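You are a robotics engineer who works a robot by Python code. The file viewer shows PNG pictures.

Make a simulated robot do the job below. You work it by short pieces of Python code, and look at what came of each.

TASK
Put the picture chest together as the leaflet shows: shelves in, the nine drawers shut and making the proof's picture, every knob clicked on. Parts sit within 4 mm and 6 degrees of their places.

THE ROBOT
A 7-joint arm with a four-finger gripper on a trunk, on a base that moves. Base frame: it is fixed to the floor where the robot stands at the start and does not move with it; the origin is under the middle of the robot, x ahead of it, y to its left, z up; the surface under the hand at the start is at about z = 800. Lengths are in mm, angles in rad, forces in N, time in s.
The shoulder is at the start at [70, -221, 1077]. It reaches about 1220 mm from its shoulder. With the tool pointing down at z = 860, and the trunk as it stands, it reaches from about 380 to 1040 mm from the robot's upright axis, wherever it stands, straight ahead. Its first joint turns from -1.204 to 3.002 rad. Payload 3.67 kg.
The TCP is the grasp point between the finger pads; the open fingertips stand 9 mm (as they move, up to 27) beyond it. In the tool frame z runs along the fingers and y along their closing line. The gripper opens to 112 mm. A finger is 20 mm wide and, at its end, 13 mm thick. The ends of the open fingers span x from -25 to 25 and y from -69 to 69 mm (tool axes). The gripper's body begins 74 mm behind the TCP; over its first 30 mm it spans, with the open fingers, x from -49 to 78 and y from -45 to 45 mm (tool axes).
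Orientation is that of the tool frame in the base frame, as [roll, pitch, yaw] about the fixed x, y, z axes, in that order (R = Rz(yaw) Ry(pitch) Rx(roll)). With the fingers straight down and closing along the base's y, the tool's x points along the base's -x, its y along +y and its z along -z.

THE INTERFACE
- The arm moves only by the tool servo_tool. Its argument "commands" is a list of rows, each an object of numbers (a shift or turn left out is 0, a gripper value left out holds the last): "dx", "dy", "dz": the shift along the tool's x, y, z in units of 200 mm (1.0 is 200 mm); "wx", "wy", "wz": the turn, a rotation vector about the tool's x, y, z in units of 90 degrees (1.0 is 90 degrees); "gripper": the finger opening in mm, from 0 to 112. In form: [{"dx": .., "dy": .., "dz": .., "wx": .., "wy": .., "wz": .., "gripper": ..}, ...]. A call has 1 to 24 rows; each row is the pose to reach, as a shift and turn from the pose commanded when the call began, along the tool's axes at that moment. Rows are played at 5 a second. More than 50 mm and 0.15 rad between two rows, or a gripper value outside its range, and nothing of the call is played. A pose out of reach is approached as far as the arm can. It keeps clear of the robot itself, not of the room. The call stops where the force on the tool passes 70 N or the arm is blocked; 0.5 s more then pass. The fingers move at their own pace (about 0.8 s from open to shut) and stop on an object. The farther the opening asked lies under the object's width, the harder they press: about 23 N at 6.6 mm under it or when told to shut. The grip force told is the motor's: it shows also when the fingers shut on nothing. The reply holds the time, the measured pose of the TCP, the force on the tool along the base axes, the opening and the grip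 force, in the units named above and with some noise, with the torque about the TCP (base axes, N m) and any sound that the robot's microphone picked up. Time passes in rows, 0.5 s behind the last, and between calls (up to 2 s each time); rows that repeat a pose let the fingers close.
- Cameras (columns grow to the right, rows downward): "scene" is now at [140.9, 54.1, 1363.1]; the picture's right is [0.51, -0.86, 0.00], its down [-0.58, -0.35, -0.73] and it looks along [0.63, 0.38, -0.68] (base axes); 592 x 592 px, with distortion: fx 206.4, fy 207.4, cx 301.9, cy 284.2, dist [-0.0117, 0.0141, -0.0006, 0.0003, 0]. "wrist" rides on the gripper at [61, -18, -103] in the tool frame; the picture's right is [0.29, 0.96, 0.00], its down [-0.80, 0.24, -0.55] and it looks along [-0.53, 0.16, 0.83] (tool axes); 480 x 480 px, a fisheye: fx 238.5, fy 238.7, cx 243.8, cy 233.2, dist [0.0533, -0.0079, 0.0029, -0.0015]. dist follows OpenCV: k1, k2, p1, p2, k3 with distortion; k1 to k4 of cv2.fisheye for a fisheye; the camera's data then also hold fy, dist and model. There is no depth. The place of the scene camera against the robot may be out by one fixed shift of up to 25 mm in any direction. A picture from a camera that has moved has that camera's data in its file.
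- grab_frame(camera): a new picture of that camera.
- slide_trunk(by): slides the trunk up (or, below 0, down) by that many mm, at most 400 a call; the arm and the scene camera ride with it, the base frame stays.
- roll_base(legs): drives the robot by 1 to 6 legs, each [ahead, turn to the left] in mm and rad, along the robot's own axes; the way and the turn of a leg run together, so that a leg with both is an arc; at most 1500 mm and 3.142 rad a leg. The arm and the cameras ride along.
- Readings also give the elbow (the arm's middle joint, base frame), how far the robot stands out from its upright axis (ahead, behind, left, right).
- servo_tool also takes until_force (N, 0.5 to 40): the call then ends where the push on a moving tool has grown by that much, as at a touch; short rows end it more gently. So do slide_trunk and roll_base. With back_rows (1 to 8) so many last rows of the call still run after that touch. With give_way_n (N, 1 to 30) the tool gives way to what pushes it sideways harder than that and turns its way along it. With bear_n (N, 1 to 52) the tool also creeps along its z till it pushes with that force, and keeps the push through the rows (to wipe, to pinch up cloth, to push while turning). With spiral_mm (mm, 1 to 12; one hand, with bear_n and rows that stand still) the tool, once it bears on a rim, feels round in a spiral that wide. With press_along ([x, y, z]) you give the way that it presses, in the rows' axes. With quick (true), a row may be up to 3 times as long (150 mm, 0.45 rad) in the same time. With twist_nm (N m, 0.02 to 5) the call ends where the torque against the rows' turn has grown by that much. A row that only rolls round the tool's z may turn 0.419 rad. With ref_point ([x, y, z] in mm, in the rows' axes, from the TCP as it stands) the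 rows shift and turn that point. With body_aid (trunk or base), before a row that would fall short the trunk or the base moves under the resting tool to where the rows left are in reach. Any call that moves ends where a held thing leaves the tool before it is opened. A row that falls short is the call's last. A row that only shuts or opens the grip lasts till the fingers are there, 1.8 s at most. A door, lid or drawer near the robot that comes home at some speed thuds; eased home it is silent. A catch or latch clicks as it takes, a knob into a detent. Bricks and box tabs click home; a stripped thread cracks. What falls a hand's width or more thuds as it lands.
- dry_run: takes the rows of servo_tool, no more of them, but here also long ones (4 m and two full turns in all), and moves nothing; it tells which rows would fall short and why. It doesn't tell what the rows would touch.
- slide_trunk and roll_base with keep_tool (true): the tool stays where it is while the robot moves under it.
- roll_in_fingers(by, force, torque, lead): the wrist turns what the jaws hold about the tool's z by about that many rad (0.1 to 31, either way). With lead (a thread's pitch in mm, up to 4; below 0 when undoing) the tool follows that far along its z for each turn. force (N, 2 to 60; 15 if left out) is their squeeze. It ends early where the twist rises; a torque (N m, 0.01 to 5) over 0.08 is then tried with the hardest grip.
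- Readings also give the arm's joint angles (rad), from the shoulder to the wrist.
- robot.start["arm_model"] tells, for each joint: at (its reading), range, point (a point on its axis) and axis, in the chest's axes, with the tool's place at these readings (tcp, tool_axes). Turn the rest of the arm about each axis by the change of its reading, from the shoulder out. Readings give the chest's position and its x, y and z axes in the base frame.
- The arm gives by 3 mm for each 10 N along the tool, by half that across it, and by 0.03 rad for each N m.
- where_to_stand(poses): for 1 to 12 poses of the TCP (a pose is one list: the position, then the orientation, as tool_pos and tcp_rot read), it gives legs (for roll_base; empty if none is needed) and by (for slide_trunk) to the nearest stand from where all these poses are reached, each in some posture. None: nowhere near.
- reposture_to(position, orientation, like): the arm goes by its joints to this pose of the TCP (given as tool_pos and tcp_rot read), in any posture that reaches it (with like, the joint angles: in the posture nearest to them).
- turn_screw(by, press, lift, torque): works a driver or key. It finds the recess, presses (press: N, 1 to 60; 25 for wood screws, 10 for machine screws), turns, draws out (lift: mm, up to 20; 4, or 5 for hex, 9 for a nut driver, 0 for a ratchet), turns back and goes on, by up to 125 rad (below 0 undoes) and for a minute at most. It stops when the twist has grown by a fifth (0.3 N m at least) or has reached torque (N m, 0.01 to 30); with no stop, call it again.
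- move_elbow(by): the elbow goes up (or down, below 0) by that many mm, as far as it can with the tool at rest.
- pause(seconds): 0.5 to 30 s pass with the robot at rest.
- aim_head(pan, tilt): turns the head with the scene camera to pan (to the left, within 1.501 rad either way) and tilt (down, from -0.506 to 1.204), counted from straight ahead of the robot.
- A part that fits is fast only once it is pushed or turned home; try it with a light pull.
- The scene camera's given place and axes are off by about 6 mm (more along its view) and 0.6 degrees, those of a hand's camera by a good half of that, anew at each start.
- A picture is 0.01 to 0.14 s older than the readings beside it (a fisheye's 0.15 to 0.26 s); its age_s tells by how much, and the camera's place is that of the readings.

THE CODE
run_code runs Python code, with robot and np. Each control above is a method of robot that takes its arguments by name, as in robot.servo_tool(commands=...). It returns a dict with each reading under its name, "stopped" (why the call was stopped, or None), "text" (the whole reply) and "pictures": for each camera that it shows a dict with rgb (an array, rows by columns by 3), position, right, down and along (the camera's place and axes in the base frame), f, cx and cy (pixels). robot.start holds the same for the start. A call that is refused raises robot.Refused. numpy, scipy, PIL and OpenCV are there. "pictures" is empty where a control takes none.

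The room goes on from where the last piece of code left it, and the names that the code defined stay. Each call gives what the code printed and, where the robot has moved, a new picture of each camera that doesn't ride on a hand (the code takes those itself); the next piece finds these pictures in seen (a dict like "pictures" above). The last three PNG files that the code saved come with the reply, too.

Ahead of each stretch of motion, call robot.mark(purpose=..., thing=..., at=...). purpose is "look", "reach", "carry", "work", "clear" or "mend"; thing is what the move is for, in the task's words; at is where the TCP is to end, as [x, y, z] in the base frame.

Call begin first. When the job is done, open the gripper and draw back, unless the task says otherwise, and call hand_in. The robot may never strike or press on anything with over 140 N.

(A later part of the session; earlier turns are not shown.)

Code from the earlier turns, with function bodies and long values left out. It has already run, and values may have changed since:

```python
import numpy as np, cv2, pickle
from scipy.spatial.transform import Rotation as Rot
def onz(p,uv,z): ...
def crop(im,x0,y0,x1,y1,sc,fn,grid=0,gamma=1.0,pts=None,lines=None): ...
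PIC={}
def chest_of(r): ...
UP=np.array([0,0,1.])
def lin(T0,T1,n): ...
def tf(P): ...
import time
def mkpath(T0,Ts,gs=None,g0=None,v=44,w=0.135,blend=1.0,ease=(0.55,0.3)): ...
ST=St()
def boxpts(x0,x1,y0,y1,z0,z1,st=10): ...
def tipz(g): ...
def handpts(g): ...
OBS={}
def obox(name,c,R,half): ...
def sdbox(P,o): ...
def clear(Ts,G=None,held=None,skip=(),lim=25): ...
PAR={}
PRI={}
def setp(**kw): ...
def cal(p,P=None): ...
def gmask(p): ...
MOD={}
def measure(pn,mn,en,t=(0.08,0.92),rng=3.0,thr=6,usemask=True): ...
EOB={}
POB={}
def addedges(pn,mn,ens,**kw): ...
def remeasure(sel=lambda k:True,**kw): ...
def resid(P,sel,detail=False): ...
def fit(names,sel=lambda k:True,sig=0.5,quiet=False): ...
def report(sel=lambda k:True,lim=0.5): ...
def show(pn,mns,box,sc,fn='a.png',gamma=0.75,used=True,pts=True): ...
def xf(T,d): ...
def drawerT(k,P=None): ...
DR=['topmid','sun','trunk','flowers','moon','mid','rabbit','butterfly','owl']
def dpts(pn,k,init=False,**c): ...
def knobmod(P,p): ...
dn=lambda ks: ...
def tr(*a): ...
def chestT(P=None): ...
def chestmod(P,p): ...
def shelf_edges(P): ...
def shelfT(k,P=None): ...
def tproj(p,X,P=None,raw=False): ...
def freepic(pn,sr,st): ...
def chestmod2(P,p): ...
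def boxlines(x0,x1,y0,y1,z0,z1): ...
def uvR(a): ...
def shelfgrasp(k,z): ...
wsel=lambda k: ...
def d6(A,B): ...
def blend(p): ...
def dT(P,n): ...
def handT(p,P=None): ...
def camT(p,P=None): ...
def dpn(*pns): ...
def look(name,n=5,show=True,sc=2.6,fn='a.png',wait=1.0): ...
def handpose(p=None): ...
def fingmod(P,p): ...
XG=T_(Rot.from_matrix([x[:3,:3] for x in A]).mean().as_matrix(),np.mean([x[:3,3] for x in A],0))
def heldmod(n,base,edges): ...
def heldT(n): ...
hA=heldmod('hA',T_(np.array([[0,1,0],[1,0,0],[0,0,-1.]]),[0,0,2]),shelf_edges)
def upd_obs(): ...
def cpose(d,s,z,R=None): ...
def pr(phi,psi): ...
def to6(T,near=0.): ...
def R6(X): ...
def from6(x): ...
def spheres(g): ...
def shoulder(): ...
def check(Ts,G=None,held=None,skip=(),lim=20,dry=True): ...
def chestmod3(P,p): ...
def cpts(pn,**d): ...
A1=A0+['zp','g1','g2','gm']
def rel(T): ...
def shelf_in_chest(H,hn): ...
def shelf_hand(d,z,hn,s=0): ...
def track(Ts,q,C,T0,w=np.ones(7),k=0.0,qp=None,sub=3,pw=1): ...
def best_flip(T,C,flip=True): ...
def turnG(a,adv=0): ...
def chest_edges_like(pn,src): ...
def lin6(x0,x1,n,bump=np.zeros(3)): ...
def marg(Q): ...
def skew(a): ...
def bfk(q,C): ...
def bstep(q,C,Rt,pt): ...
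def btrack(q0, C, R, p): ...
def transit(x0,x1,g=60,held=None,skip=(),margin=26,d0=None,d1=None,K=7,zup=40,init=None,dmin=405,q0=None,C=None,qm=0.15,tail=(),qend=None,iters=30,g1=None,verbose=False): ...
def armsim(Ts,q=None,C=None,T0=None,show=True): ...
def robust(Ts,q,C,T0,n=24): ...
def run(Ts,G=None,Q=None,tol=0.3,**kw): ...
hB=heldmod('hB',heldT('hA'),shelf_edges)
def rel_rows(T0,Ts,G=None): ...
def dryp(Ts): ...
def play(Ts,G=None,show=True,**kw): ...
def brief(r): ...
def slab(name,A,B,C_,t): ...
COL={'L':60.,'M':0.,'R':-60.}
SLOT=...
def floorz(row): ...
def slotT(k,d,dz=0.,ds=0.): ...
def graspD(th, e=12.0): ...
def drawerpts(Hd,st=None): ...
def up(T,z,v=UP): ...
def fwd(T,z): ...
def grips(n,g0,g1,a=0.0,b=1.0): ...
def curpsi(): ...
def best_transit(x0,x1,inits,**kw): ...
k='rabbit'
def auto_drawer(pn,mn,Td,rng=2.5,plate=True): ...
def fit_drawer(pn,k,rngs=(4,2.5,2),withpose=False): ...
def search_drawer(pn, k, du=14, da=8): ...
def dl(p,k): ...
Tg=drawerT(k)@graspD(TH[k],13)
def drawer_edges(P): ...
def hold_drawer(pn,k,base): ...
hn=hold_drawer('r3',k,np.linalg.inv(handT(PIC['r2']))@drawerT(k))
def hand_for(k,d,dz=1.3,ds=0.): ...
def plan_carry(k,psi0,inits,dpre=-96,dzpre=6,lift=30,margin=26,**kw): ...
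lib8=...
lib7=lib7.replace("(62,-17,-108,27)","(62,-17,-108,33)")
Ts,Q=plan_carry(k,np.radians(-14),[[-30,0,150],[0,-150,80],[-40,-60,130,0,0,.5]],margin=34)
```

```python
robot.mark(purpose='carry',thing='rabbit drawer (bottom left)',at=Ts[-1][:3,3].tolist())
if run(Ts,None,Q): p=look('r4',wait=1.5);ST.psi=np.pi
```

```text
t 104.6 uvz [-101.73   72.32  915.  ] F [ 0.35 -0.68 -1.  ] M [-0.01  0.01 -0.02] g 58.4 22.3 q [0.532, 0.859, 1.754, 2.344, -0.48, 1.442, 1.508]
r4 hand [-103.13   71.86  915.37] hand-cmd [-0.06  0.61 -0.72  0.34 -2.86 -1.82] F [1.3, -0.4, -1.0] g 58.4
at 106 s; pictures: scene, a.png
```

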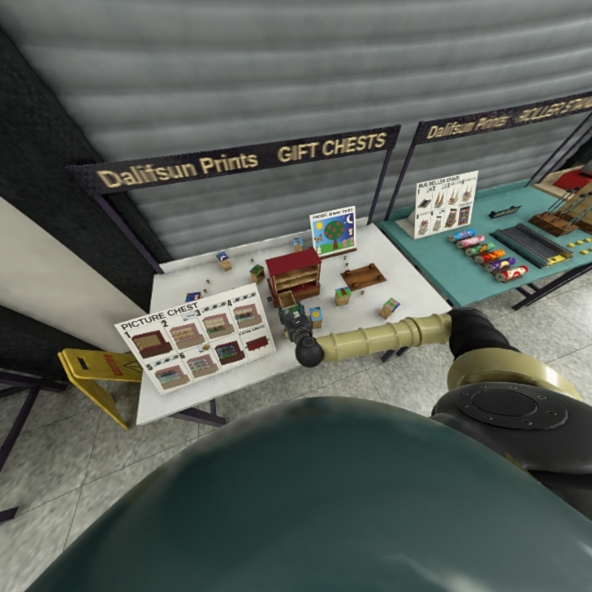

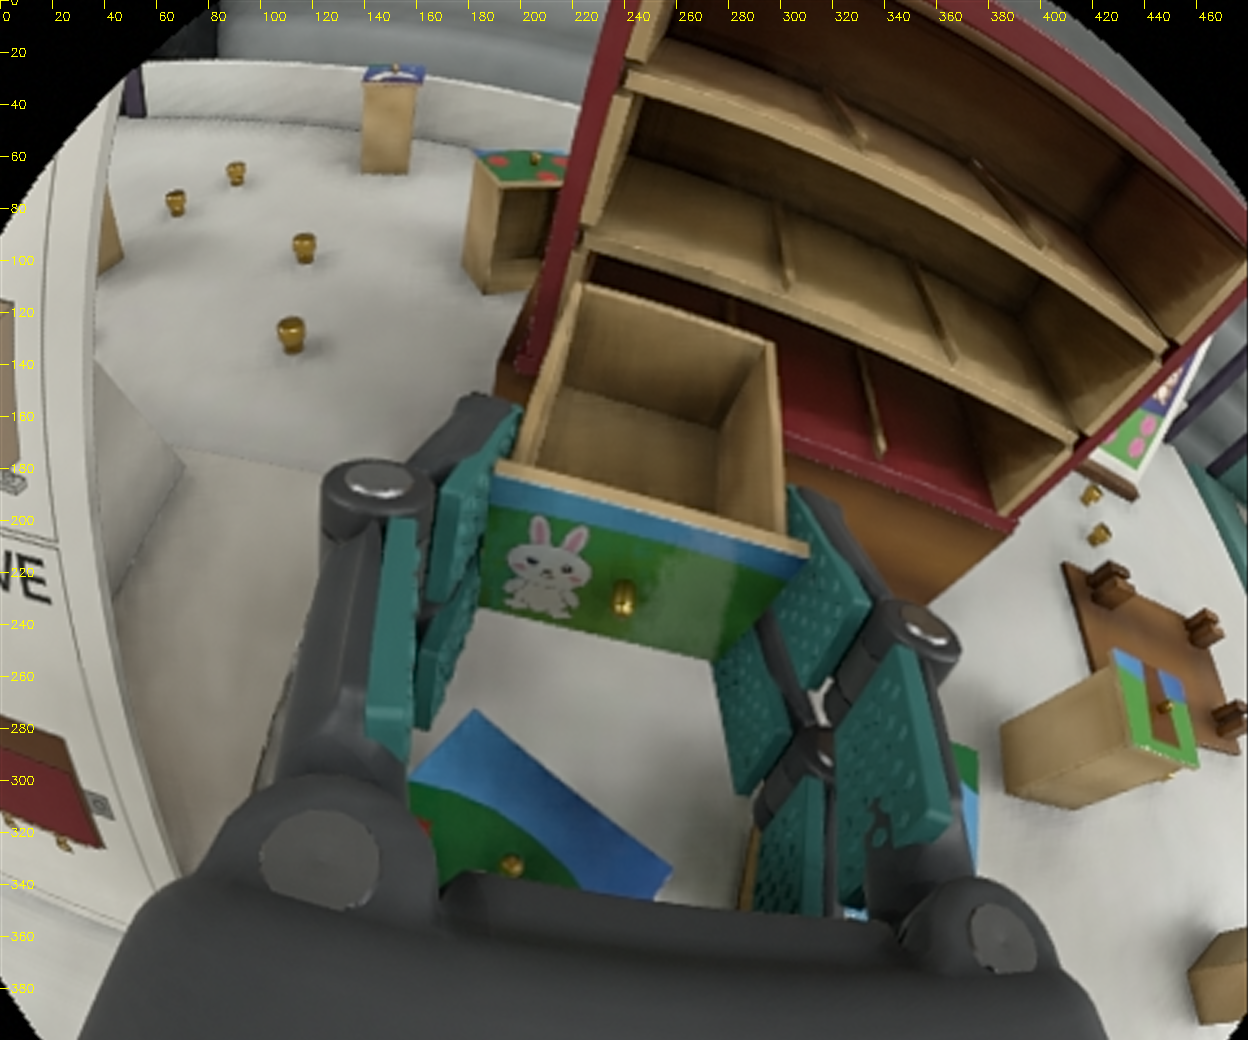

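```python
lib12=r'''
def chestmod4(P,p):
    e=chestmod3(P,p);wl=P['wl'];d={}
    for n,z in(('s1',P['g1']),('s2',P['g2'])):
        d[n+'lo']=([P['sdp'],-wl,z+P['fo']-P['st']],[P['sdp'],wl,z+P['fo']-P['st']]);d[n+'hi']=([P['sdp'],-wl,z+P['fo']],[P['sdp'],wl,z+P['fo']])
    e.update(xf(chestT(P),d));return e
MOD['chest']=chestmod4
def hits(c,X,T,lo,hi):
    Ti=np.linalg.inv(T);c=Ti[:3,:3]@c+Ti[:3,3];X=X@Ti[:3,:3].T+Ti[:3,3];d=X-c;d=np.where(np.abs(d)<1e-9,1e-9,d)
    a=(np.array(lo)-c)/d;b=(np.array(hi)-c)/d;t0=np.minimum(a,b).max(1);t1=np.maximum(a,b).min(1)
    return (t0<t1)&(t0<0.995)&(t1>0)
def dbox(T,m=3.): return (T,[-29.3-m,-22.7-m,-78-m],[29.3+m,22.7+m,m])
_measure=measure if measure.__name__=='measure' else _measure
def measure2(pn,mn,en,t=(0.08,0.92),occ=None,**kw):
    if occ is None:return _measure(pn,mn,en,t=t,**kw)
    p=PIC[pn];A,B=MOD[mn](PAR,p)[en];s=np.linspace(t[0],t[1],60);X=A+s[:,None]*(B-A);ok=np.ones(60,bool);c=cal(p)['position']
    for o in occ:ok&=~hits(c,X,*o)
    out=[np.zeros((0,2))];i=0
    while i<60:
        j=i
        while j<60 and ok[j]:j+=1
        if j-i>=4:out.append(_measure(pn,mn,en,t=(s[i],s[j-1]),**kw))
        i=j+1
    return np.concatenate(out)
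measure=measure2
PLACED=[]
def auto_chest(pn,held=None,rng=2.5):
    p=PIC[pn];occ=[dbox(drawerT(k),4) for k in DR if k in OBS]+[(slotT(k,-PAR['pt']),[-31,-24.5,-4],[31,24.5,1]) for k in PLACED]
    if held:occ.append(dbox(handT(p)@heldT(held),4))
    c=(np.linalg.inv(chestT())@np.r_[cal(p)['position'],1])[:3]
    L=['outL','inL','outR','inR','floor','pl_bot',('plL',.05,.7),('plR',.05,.7),'topF','ceil']
    for n,z in(('s1',PAR['g1']),('s2',PAR['g2'])):L.append(n+('lo' if c[2]>z else 'hi'))
    addedges(pn,'chest',L,rng=rng,occ=occ)
def drawer_err(H,k):
    D=rel(H@heldT('h_'+k));S=rel(slotT(k,0));e=drawer_edges(PAR)
    for nm in('bBL','bBR'):print('  ',nm,((D@np.r_[e[nm],1])[:3]-(S@np.r_[e[nm][:2],0,1])[:3]),end='')
    print('  front',D[:3,3]-S[:3,3],'rot',Rot.from_matrix(D[:3,:3]@S[:3,:3].T).as_rotvec()*1000)
def fit_at_chest(pn,k,src=None,rngs=(4,2.5,2)):
    hn='h_'+k
    for rg in rngs:
        auto_chest(pn,hn);auto_drawer(pn,hn,handT(PIC[pn])@heldT(hn));remeasure(lambda x:x[0]==pn,rng=rg)
        fit(dpn(pn,hn),lambda x:x[0]==pn or x[1]==hn,quiet=rg!=rngs[-1])
    report(lambda x:x[0]==pn,0.7);drawer_err(handT(PIC[pn]),k)
'''
open('lib12.py','w').write(lib12);exec(lib12);setp(sdp=(2,1),fo=(2.1,0.7))
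fit_at_chest('r4',k)
for x in[x for x in EOB if x[1] in('A','B','hA','hB') and x[0] in('w9','w10','w12','w13','w14')]:pass
WP2=['w0','w1','w2','w3','w4','w6','w7','w8','w9','w10','w14','r1','r2','r3','r4']
for x in[x for x in POB if x[:2]==('w0','rabbit')]:del POB[x]
for x in[x for x in EOB if x[:2] in(('r1','rabbit'),('r2','rabbit'),('r1','mid'),('r1','butterfly'))]:pass
for kk in['rabbit','mid','butterfly']:auto_drawer('r1',kk,drawerT(kk))
auto_drawer('r2','rabbit',drawerT('rabbit'));auto_drawer('r4','trunk',drawerT('trunk'));
gs=lambda x:x[0] in WP2 and x[1] not in('owl','moon')
remeasure(gs,rng=2)
GL=A1+['bwr','sdp','fo']+dn(['rabbit','mid','butterfly'])+hA+hB+dpn('h_rabbit')
t0=time.time();keep=dict(PAR);fit(GL+dpn(*WP2),gs,quiet=True);print(time.time()-t0)
print({x:round(PAR[x],2) for x in GL[:-18]});print((XG@dT(PAR,'c'))[:3,3])
print({pn:np.round([PAR[pn+s] for s in('tx','ty','tz')],1).tolist() for pn in WP2})
drawer_err(handT(PIC['r4']),k)
show('r4',['chest','h_rabbit'],(170,0,480,270),4.6,'a.png',pts=False)
```

```text
r4rx=-0.43(1.10) r4ry=-1.08(1.07) r4rz=-1.14(0.99) r4tx=0.07(0.15) r4ty=-0.65(0.16) r4tz=0.61(0.21) h_rabbitrx=5.78(1.44) h_rabbitry=2.13(3.62) h_rabbitrz=-12.00(5.19) h_rabbittx=0.34(0.11) h_rabbitty=0.30(0.14) h_rabbittz=0.64(0.12) | rms 0.10
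   bBL [-17.99   0.93   5.37]   bBR [-18.19   0.93   5.73]  front [-95.64   1.35   5.38] rot [-6.62 -2.1  -3.68]
58.83827352523804
{'crx': -11.35, 'cry': 5.32, 'crz': 1.24, 'ctx': 1.85, 'cty': -4.45, 'ctz': 0.82, 'zt': 799.85, 'dw': 58.32, 'dh': 45.2, 'dd': 77.82, 'bw': 55.38, 'bb': 2.4, 'bh': 37.27, 'kh': 13.6, 'k1_u': -56.38, 'k1_v': -292.96, 'topmid_u': -149.71, 'topmid_v': 81.45, 'topmid_a': -118.36, 'sun_u': -124.87, 'sun_v': -25.61, 'sun_a': -7.92, 'trunk_u': -63.31, 'trunk_v': -176.84, 'trunk_a': -94.18, 'flowers_u': -188.01, 'flowers_v': -339.73, 'flowers_a': 111.58, 'c_u': -0.08, 'c_v': 11.67, 'c_a': 0.46, 'pw': 109.2, 'p0': -4.2, 'zf': 887.12, 'wo': 99.55, 'wi': 92.72, 'wl': 88.26, 'zc': 1023.6, 'ztop': 1031.46, 'wt': 102.28, 'dtop': 84.85, 'ov': 0.29, 'D': 79.49, 'sw': 182.76, 'st': 5.21, 'sz': 882.85, 'A_u': -8.09, 'A_v': -347.61, 'A_a': 0.28, 'B_u': 72.53, 'B_v': -346.84, 'B_a': 0.41, 'A_t': -0.1, 'B_t': 0.87, 'fy': 56.26, 'fz': 8.61, 'fx1': 24.99, 'fx0': 5.01, 'zp': 878.24, 'g1': 932.72, 'g2': 979.77, 'gm': 4.42, 'bwr': 54.74, 'sdp': 1.64, 'fo': 2.1, 'rabbit_u': 300.61, 'rabbit_v': 33.02, 'rabbit_a': 104.28, 'mid_u': 190.55, 'mid_v': 153.01, 'mid_a': 128.37, 'butterfly_u': 315.06, 'butterfly_v': -95.0, 'butterfly_a': -17.06}
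[ 64.61 -18.07 -97.98]
{'w0': [-0.1, 0.0, -0.5], 'w1': [-0.7, 0.0, -0.6], 'w2': [0.7, -0.9, 1.4], 'w3': [0.1, 2.7, -1.5], 'w4': [-1.1, -0.6, -0.2], 'w6': [0.4, 0.2, -0.2], 'w7': [-0.0, -0.4, 0.0], 'w8': [1.0, 0.2, -0.2], 'w9': [-0.4, 0.6, 0.7], 'w10': [-0.1, 0.8, 0.5], 'w14': [-0.4, -0.2, -0.9], 'r1': [0.2, -0.2, 0.1], 'r2': [0.4, -0.3, -0.3], 'r3': [-0.0, 0.0, -0.0], 'r4': [0.3, -0.4, 0.6]}
   bBL [-17.1    0.89   5.08]   bBR [-17.45   0.89   5.41]  front [-95.07   1.51   5.32] rot [-6.12  1.02 -6.42]
at 106 s; pictures: a.png
```

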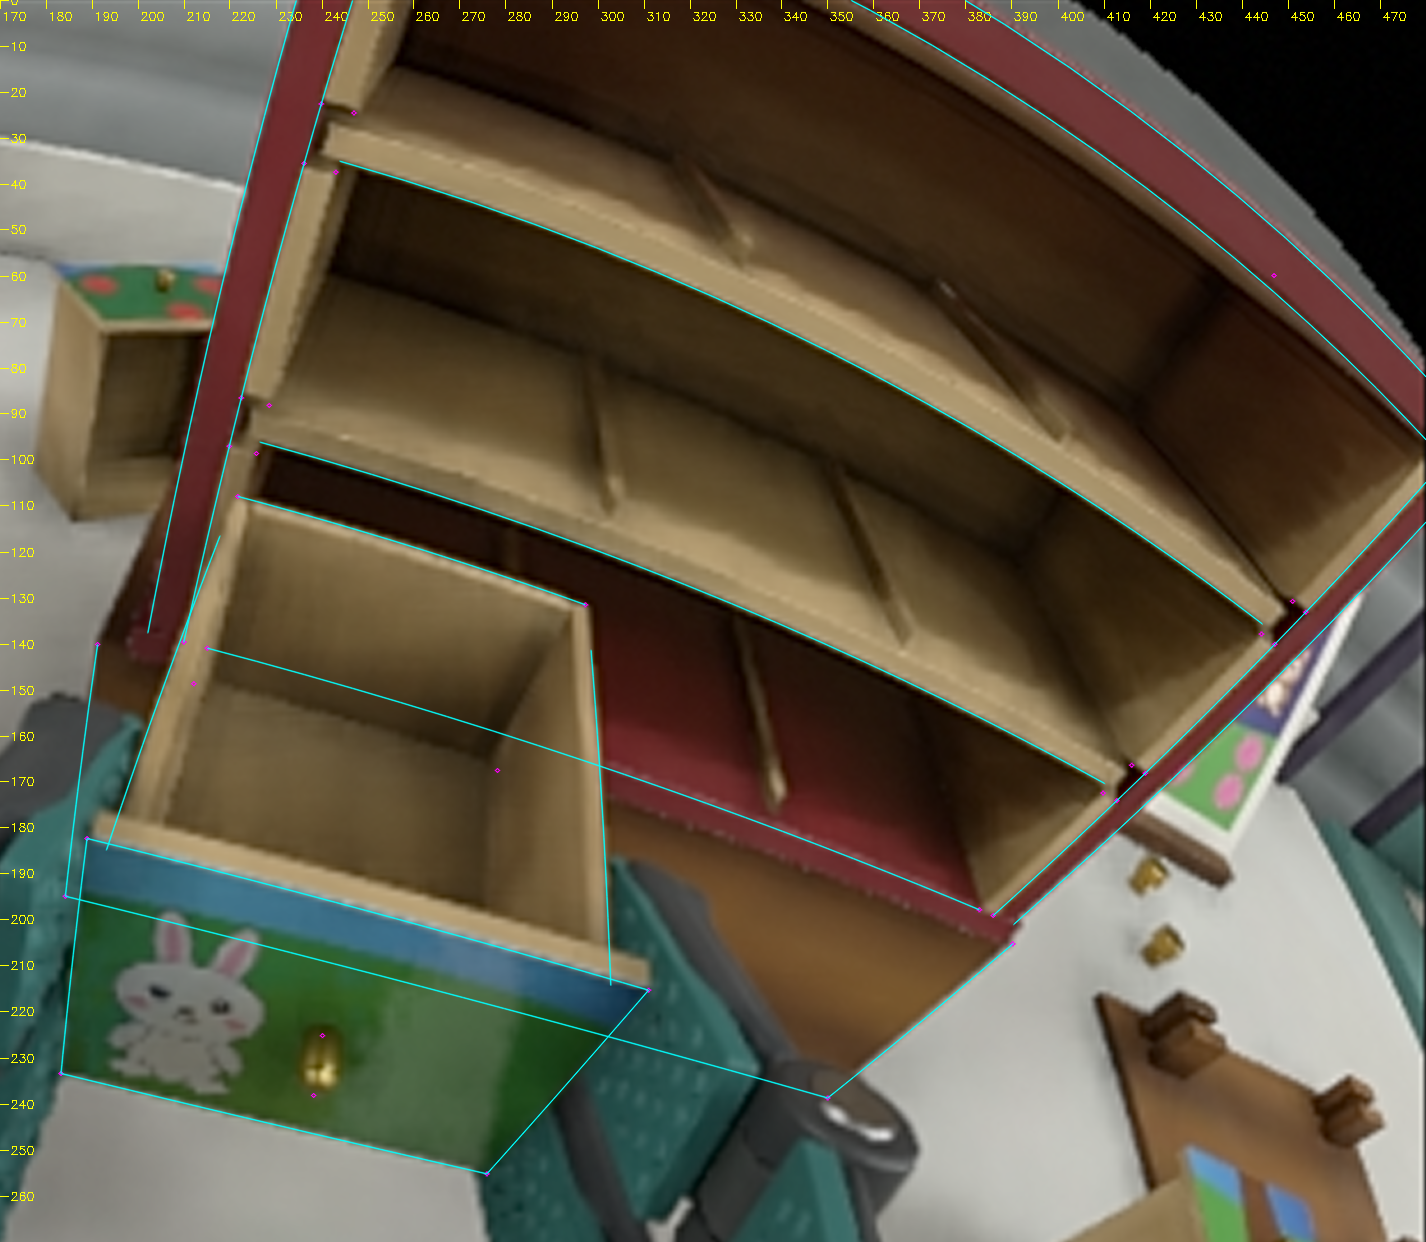

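```python
for z,uvs in[(PAR['zf'],[(338.5,175.5)]),(floorz(1),[(303,112),(367,141)]),(floorz(2),[(331.5,57.5),(401.5,96)])]:
    for uv in uvs:print((np.linalg.inv(chestT())@np.r_[onz(cal(PIC['r4']),uv,z),1])[:3])
def tipdepth(k,g=58):
    Hi=np.linalg.inv(heldT('h_'+k));return max(-(Hi@[x,0,tipz(g)+0.5,1])[2] for x in(25,-25))
def slide_in(k,pn,dz=2.0,force=6,gap=5):
    ST.cmd=handT(PIC[pn]);dend=-(tipdepth(k)+gap+(PAR['pt'] if any(SLOT[j][0]==SLOT[k][0] or SLOT[j][0]==SLOT[k][0]-1 for j in PLACED) else 0))
    Ta=hand_for(k,-84,dz);Tb=hand_for(k,dend,dz)
    robot.mark(purpose='work',thing=NAME[k],at=Tb[:3,3].tolist())
    r=play(lin(ST.cmd,Ta,3)+lin(Ta,Tb,11),until_force=force)
    drawer_err(handpose(),k);return r
NAME=dict(rabbit='rabbit drawer (bottom left)',trunk='trunk drawer (bottom middle)',flowers='flower drawer (bottom right)',butterfly='butterfly drawer (middle left)',mid='tree drawer (centre)',owl='owl drawer (middle right)',sun='sun drawer (top left)',topmid='treetop drawer (top middle)',moon='moon drawer (top right)')
print(tipdepth(k))
r=slide_in(k,'r4');p=look('r5',wait=0)
```

```text
[  6.79 -31.96 887.12]
[  5.62  29.72 934.82]
[  3.42 -30.38 934.82]
[  7.2   29.41 981.87]
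[  7.55 -32.91 981.87]
25.028150274022416
t 107.8 uvz [-85.53  71.54 911.3 ] F [-1.45  0.29  0.3 ] M [-0.05 -0.03 -0.06] g 58.4 22.5 q [0.555, 0.862, 1.759, 2.318, -0.449, 1.403, 1.52]
    stopped in row 6 : the force on the tool changed by as much as was asked; the commanded pose now lies on the row's line, as far along as the tool got
   bBL [-0.77  0.76  0.97]   bBR [-0.63  0.76  0.75]  front [-78.41   0.48   1.28] rot [4.05 5.39 2.57]
r5 hand [-85.82  71.3  911.38] hand-cmd [0. 0. 0. 0. 0. 0.] F [-1.3, -0.7, 0.3] g 58.4
at 108 s; pictures: scene, a.png
```

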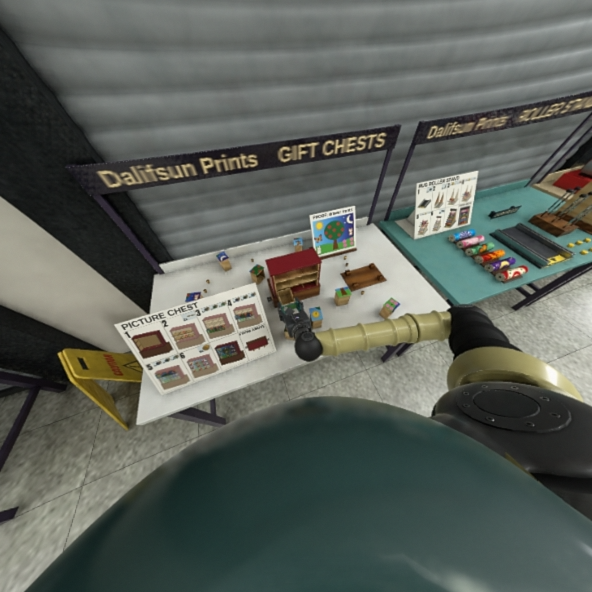

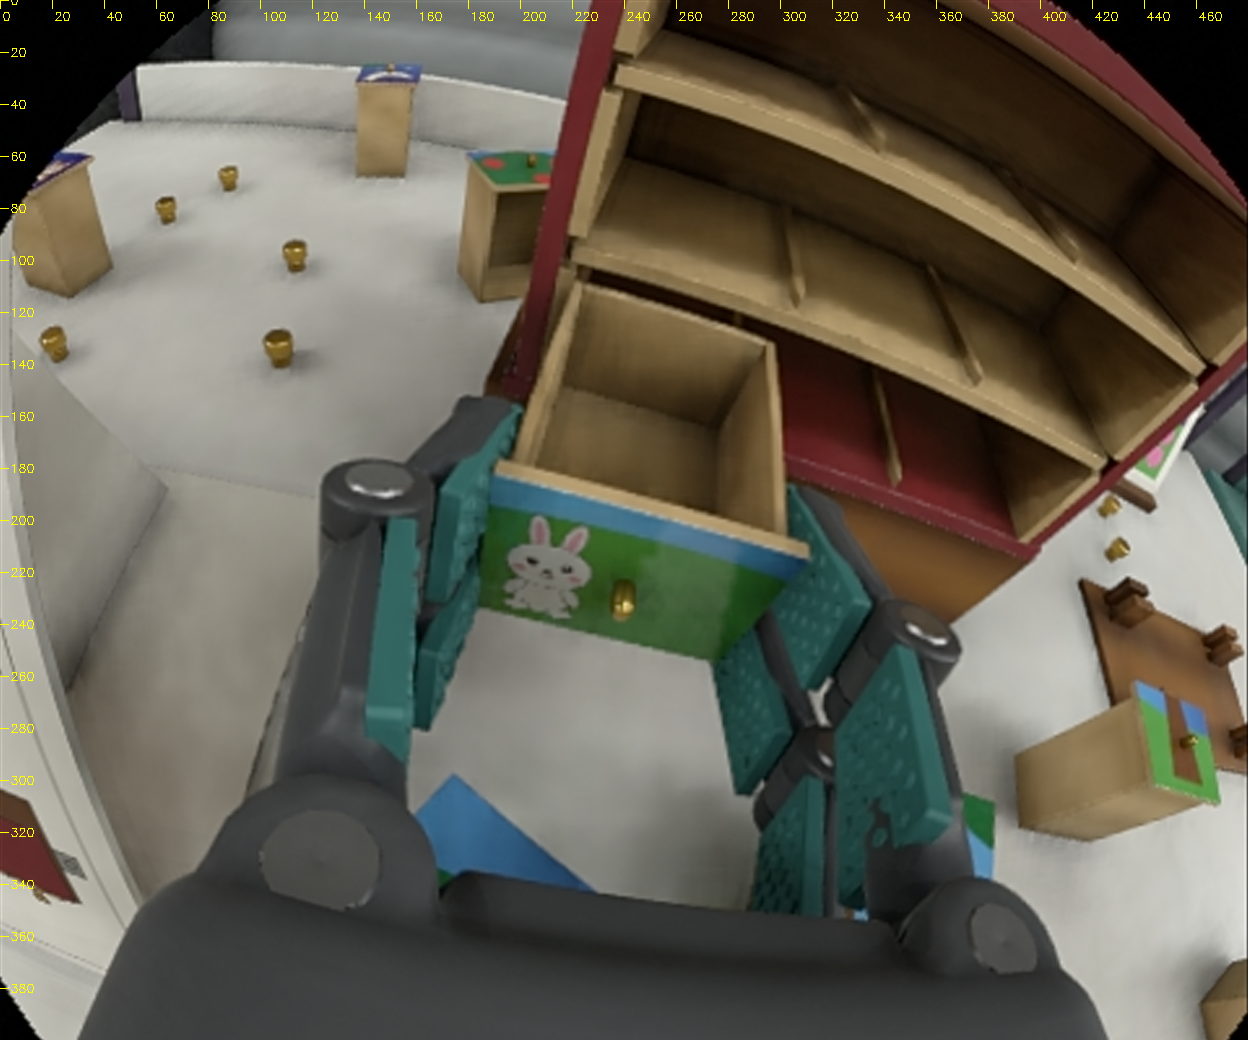

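```python
fit_at_chest('r5',k)
show('r5',['chest','h_rabbit'],(185,80,265,160),14,'a.png',pts=False);crop(PIC['r5']['rgb'],185,80,265,160,14,'b.png',10,0.7)
```

```text
r5rx=-0.34(1.09) r5ry=-1.01(1.08) r5rz=-0.25(0.98) r5tx=0.13(0.13) r5ty=0.31(0.15) r5tz=0.62(0.19) h_rabbitrx=2.06(1.19) h_rabbitry=-0.92(3.06) h_rabbitrz=-8.48(4.36) h_rabbittx=0.29(0.10) h_rabbitty=0.32(0.12) h_rabbittz=0.63(0.10) | rms 0.08
    ('r5', 'chest', 'floor') 40 mean 0.22 sd 0.77
   bBL [-0.12  0.29  0.74]   bBR [-0.07  0.29  0.62]  front [-77.8    0.18   1.13] rot [2.09 5.79 0.82]
at 108 s; pictures: a.png, b.png
```

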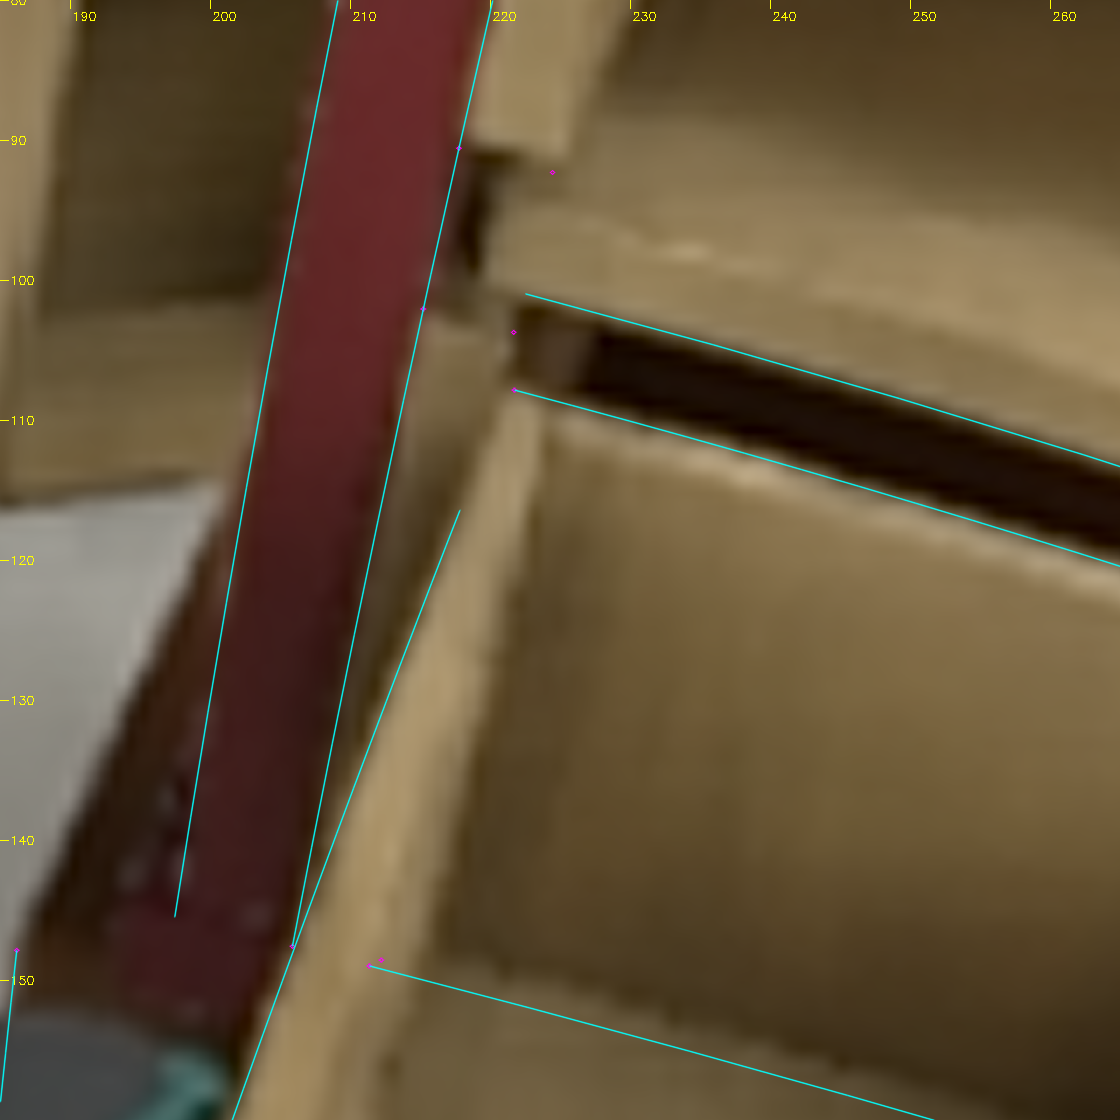

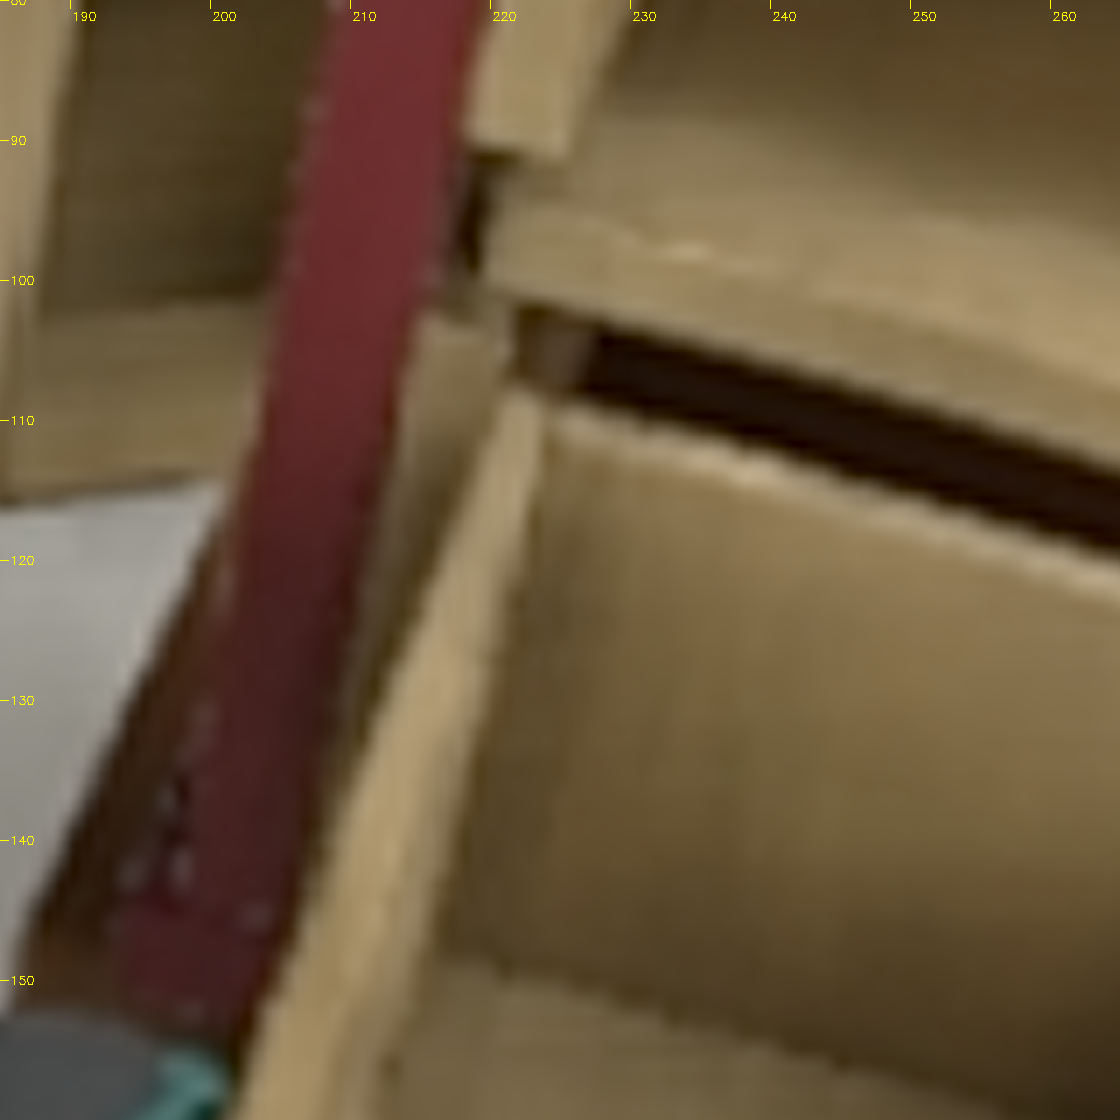

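```python
COL.update(L=59.3,R=-59.3)
ST.cmd=handT(PIC['r5']);dend=-(tipdepth(k)+5)
Ta=hand_for(k,-79,2.5);Tb=hand_for(k,dend,2.0)
robot.mark(purpose='work',thing=NAME[k],at=Tb[:3,3].tolist())
r=play([Ta]+lin(Ta,Tb,10),until_force=6)
drawer_err(handpose(),k);p=look('r6',wait=0,show=False);fit_at_chest('r6',k)
show('r6',['chest','h_rabbit'],(120,0,480,280),4,'a.png',pts=False)
```

```text
t 110.5 uvz [-37.95  71.72 912.9 ] F [ 0.49  2.32 -0.4 ] M [0.03 0.04 0.11] g 58.4 22.1 q [0.614, 0.846, 1.775, 2.246, -0.387, 1.346, 1.518]
   bBL [46.93  1.08  3.35]   bBR [47.1   1.08  3.23]  front [-30.84   0.79   3.16] rot [ 2.22 -1.61  3.15]
r6 hand [-38.26  71.26 913.22] hand-cmd [-0.81  0.75  1.15  2.23 -1.59  3.15] F [-1.1, 2.1, -0.4] g 58.4
r6rx=0.06(0.97) r6ry=-1.74(0.93) r6rz=-0.88(0.92) r6tx=-0.84(0.09) r6ty=0.79(0.10) r6tz=-0.08(0.14) h_rabbitrx=1.85(1.08) h_rabbitry=-1.81(2.83) h_rabbitrz=-7.42(4.02) h_rabbittx=0.28(0.09) h_rabbitty=0.40(0.11) h_rabbittz=0.72(0.09) | rms 0.10
    ('r6', 'chest', 'floor') 20 mean 0.14 sd 0.80
    ('r6', 'h_rabbit', 'eTL') 10 mean -0.28 sd 0.73
    ('r6', 'h_rabbit', 'eTR') 25 mean 0.84 sd 0.91
   bBL [46.4   0.23  2.47]   bBR [46.55  0.23  2.45]  front [-31.34   0.02   2.49] rot [0.37 0.33 2.68]
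at 111 s; pictures: scene, a.png
```

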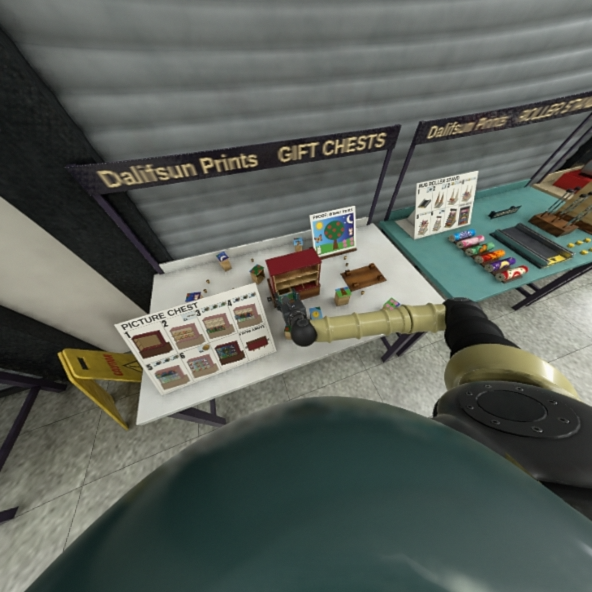

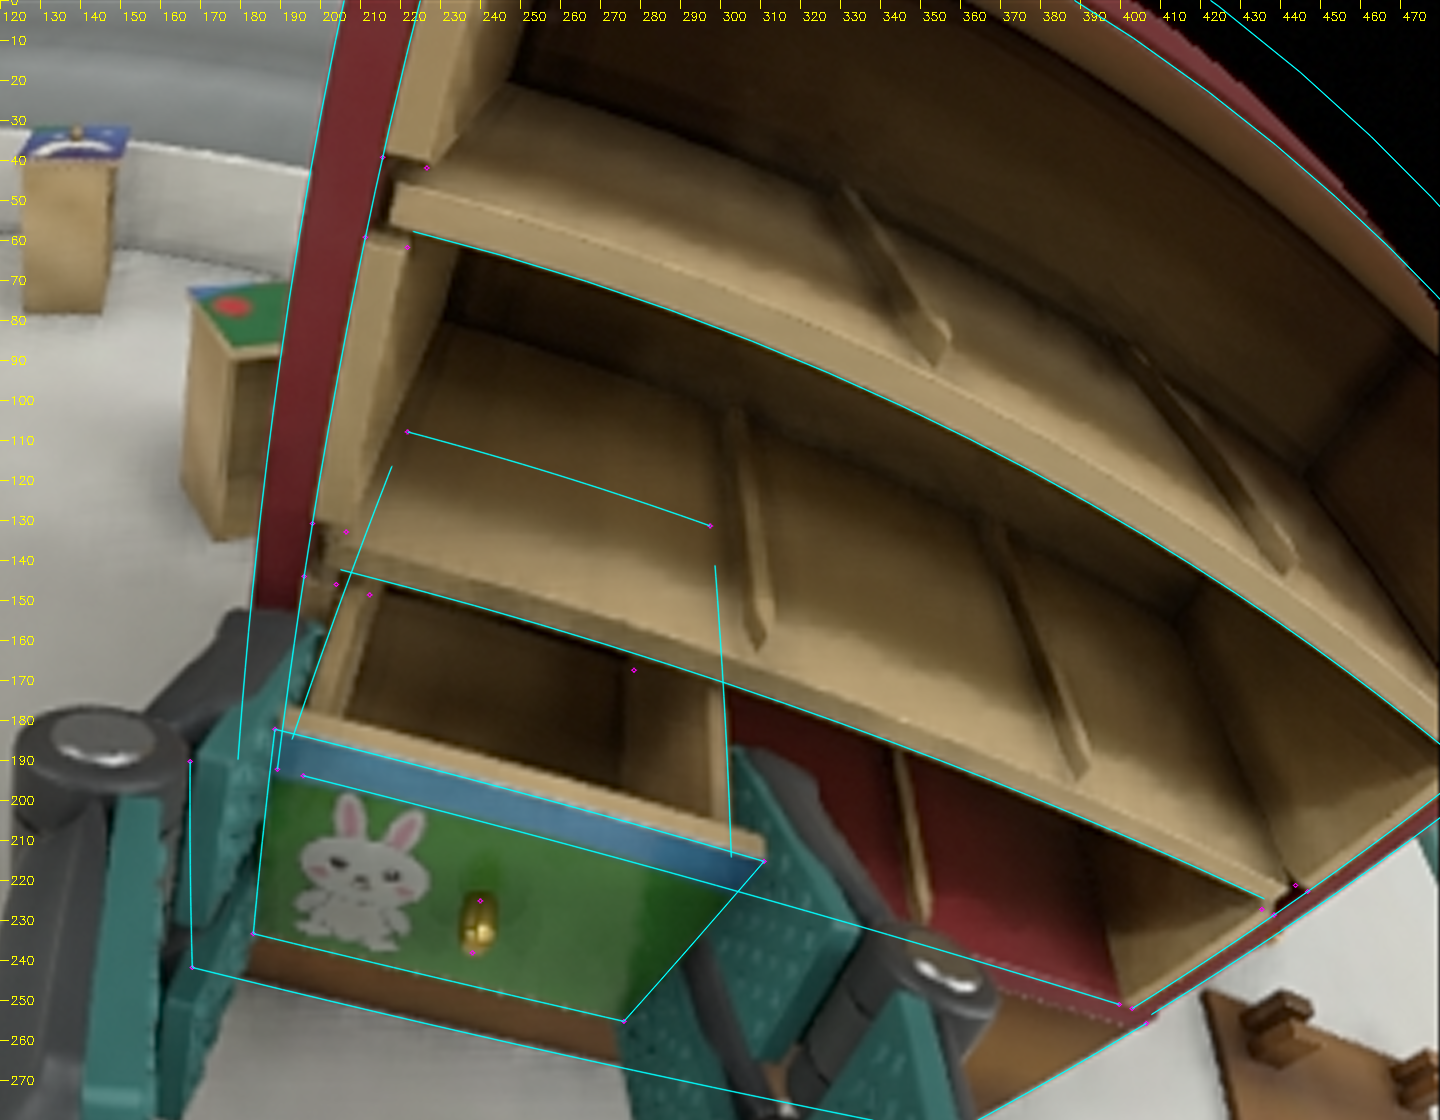

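```python
COL.update(L=59.6,R=-59.6)
def push_home(k,force=6,gp=28):
    Cc=chestT();N=Cc[:3,0];H0=ST.cmd.copy();D=H0@heldT('h_'+k);dfront=rel(D)[0,3]
    lead=lambda H,g:max((rel(H)@[x,0,tipz(g)+0.3,1] for x in(25,-25)),key=lambda p:p[0])
    S=rel(slotT(k,0));top=S[2,3]+PAR['dh']/2
    Hb=up(H0,dfront-3-lead(H0,gp)[0],N);zlead=(rel(H0)@[25,0,tipz(gp),1])[2]
    pitched=abs(H0[2,2])>0.05
    dzz=min(0,top-6-zlead) if pitched else (S[2,3]-rel(H0)[2,3])
    Hb=up(Hb,dzz)
    robot.mark(purpose='work',thing=NAME[k],at=up(Hb,-dfront,N)[:3,3].tolist())
    Ts=[H0,lin(H0,Hb,2)[0],Hb,Hb];G=[67,67,62,gp]
    print(clear(Ts+[up(Hb,-dfront,N)],G+[gp],skip=('chest','plinth'),lim=12))
    r=play(Ts,G,show=False)
    He=up(Hb,-PAR['pt']+5-lead(Hb,gp)[0],N)
    r=play(lin(Hb,He,7),until_force=force);print('  leading tip at',lead(ST.cmd,gp)[:3]);ST.hb=Hb
    return r
r=push_home(k);p=look('r7',wait=0)
```

```text
[(12.0, 'body', 'topmid_peg', 3)]
t 114.6 uvz [-39.44  71.   911.2 ] F [-2.58 -0.46 -0.1 ] M [ 0.   -0.01 -0.02] g 27.5 0.0 q [0.602, 0.845, 1.782, 2.246, -0.398, 1.353, 1.513]
    stopped in row 7 : the force on the tool changed by as much as was asked; the commanded pose now lies on the row's line, as far along as the tool got
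  leading tip at [ -4.91  59.41 923.55]
r7 hand [-39.99  70.82 911.46] hand-cmd [ 0.  0.  0.  0.  0. -0.] F [-1.7, -2.0, -0.1] g 27.5
at 115 s; pictures: scene, a.png
```

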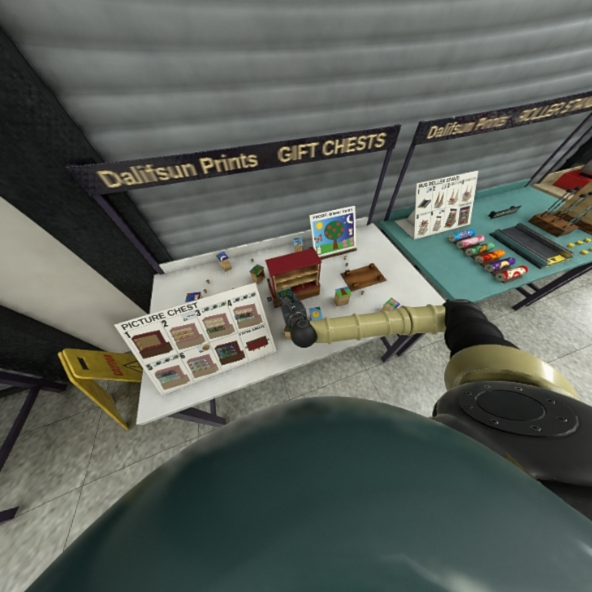

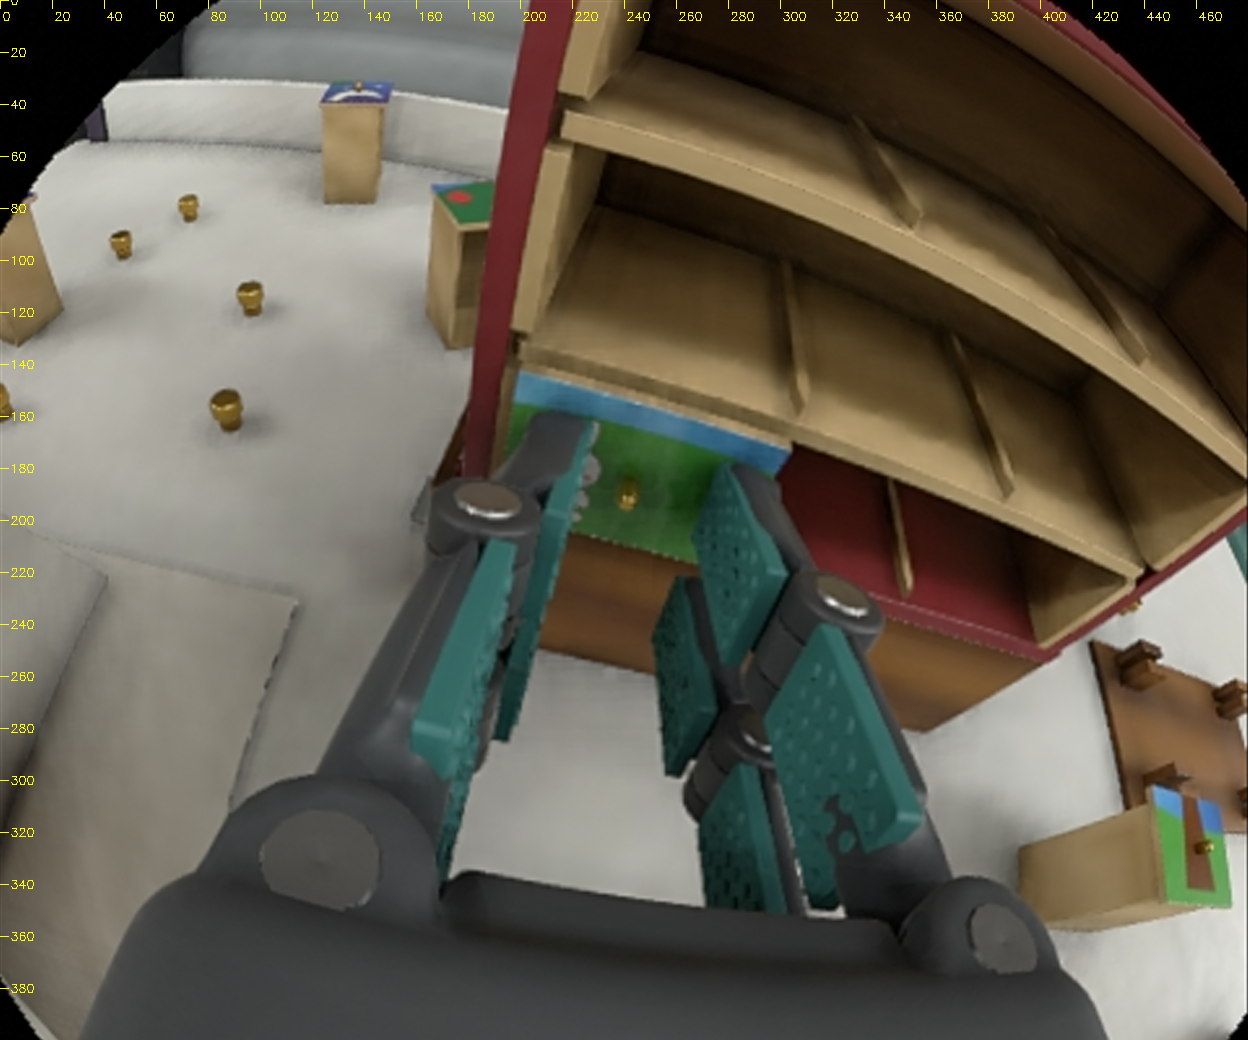

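```python
def placedT(k,P=None):
    P=PAR if P is None else P
    return slotT(k,P[k+'_pd'],P[k+'_pz'],P[k+'_ps'])
def add_placed(k):
    setp(**{k+'_pd':(-4,2),k+'_ps':(0,1),k+'_pz':(0,0.7)});MOD['p_'+k]=lambda P,p:xf(placedT(k,P),drawer_edges(P))
    if k not in PLACED:PLACED.append(k)
def fit_placed(pn,k,edges=('top','bot','right','left')):
    for rg in(4,2.5,2):
        auto_chest(pn);addedges(pn,'p_'+k,edges);remeasure(lambda x:x[0]==pn,rng=rg);fit(dpn(pn)+[k+'_pd',k+'_ps',k+'_pz'],lambda x:x[0]==pn,quiet=rg>2)
add_placed(k);fit_placed('r7',k)
show('r7',['chest','p_rabbit'],(170,120,330,230),8,'a.png',pts=False)
def recheck(pn,k):
    old=np.array([PAR[x] for x in dn([k])]);fit_drawer(pn,k);print('  shift',np.array([PAR[x] for x in dn([k])])-old)
def plan_reach(k,psi0,psi1,inits,th,e,back=22,rise=8,hpre=50,margin=32,T0=None,**kw):
    upd_obs();Tg=drawerT(k)@graspD(th,e);Tp=up(Tg,hpre);To=up(up(ST.cmd,-back,chestT()[:3,0]),rise)
    Tc=lin(ST.cmd,To,2);qo=armsim(Tc,show=False)[-1]
    tr_=best_transit(to6(To,psi0),to6(Tp,psi1),inits,g=28,g1=84,q0=qo,d1=-UP,tail=[up(Tg,25),Tg],s0=0.28,skip=(k,k+'_peg'),margin=margin,**kw)
    Ts,G=mkpath(To,tr_,v=42,blend=0.6);G=grips(len(Ts),ST.g,84,0.25,0.85)
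    print(len(Ts),clear(Ts,G,lim=24));Q=armsim(Ts,qo,T0=To);print(' robust',robust(Ts,qo,chest_of(ST.r),To));print(' ',dryp(Tc+Ts+[Tg]));print(' grasp clearance',clear([Tg],[84],skip=(k,k+'_peg'),lim=30))
    print(' path',[tf(t[:3,3]).round().tolist() for t in Ts[2::4]])
    return Tc,Ts,G,Q
ST.cmd=handT(PIC['r7'])
plan=plan_reach('trunk',np.pi,np.radians(184),[[-40,0,60]],24,13)
```

```text
r7rx=0.14(0.98) r7ry=-1.27(0.95) r7rz=-0.72(0.90) r7tx=0.19(0.09) r7ty=1.78(0.10) r7tz=-0.27(0.14) rabbit_pd=-4.32(0.30) rabbit_ps=0.31(0.12) rabbit_pz=1.06(0.28) | rms 0.13
 cost 2130
14 []
 sim margins [1.74 1.26 0.55 0.12 1.32 0.23 1.49] end [0.94 1.07 1.97 1.82 1.55 1.78 0.8 ] elbow [-354. -469. 1194.] forearm (108, 'chest') maxdq 0.21 smin 0.72 q2max 1.19
 robust (np.float64(0.02), array([1.72, 1.23, 0.53, 0.09, 1.31, 0.21, 1.48]))
  every row is in reach
 grasp clearance []
 path [[-73.0, 10.0, 944.0], [-77.0, -83.0, 973.0], [-70.0, -159.0, 969.0]]
at 115 s; pictures: scene, a.png
```

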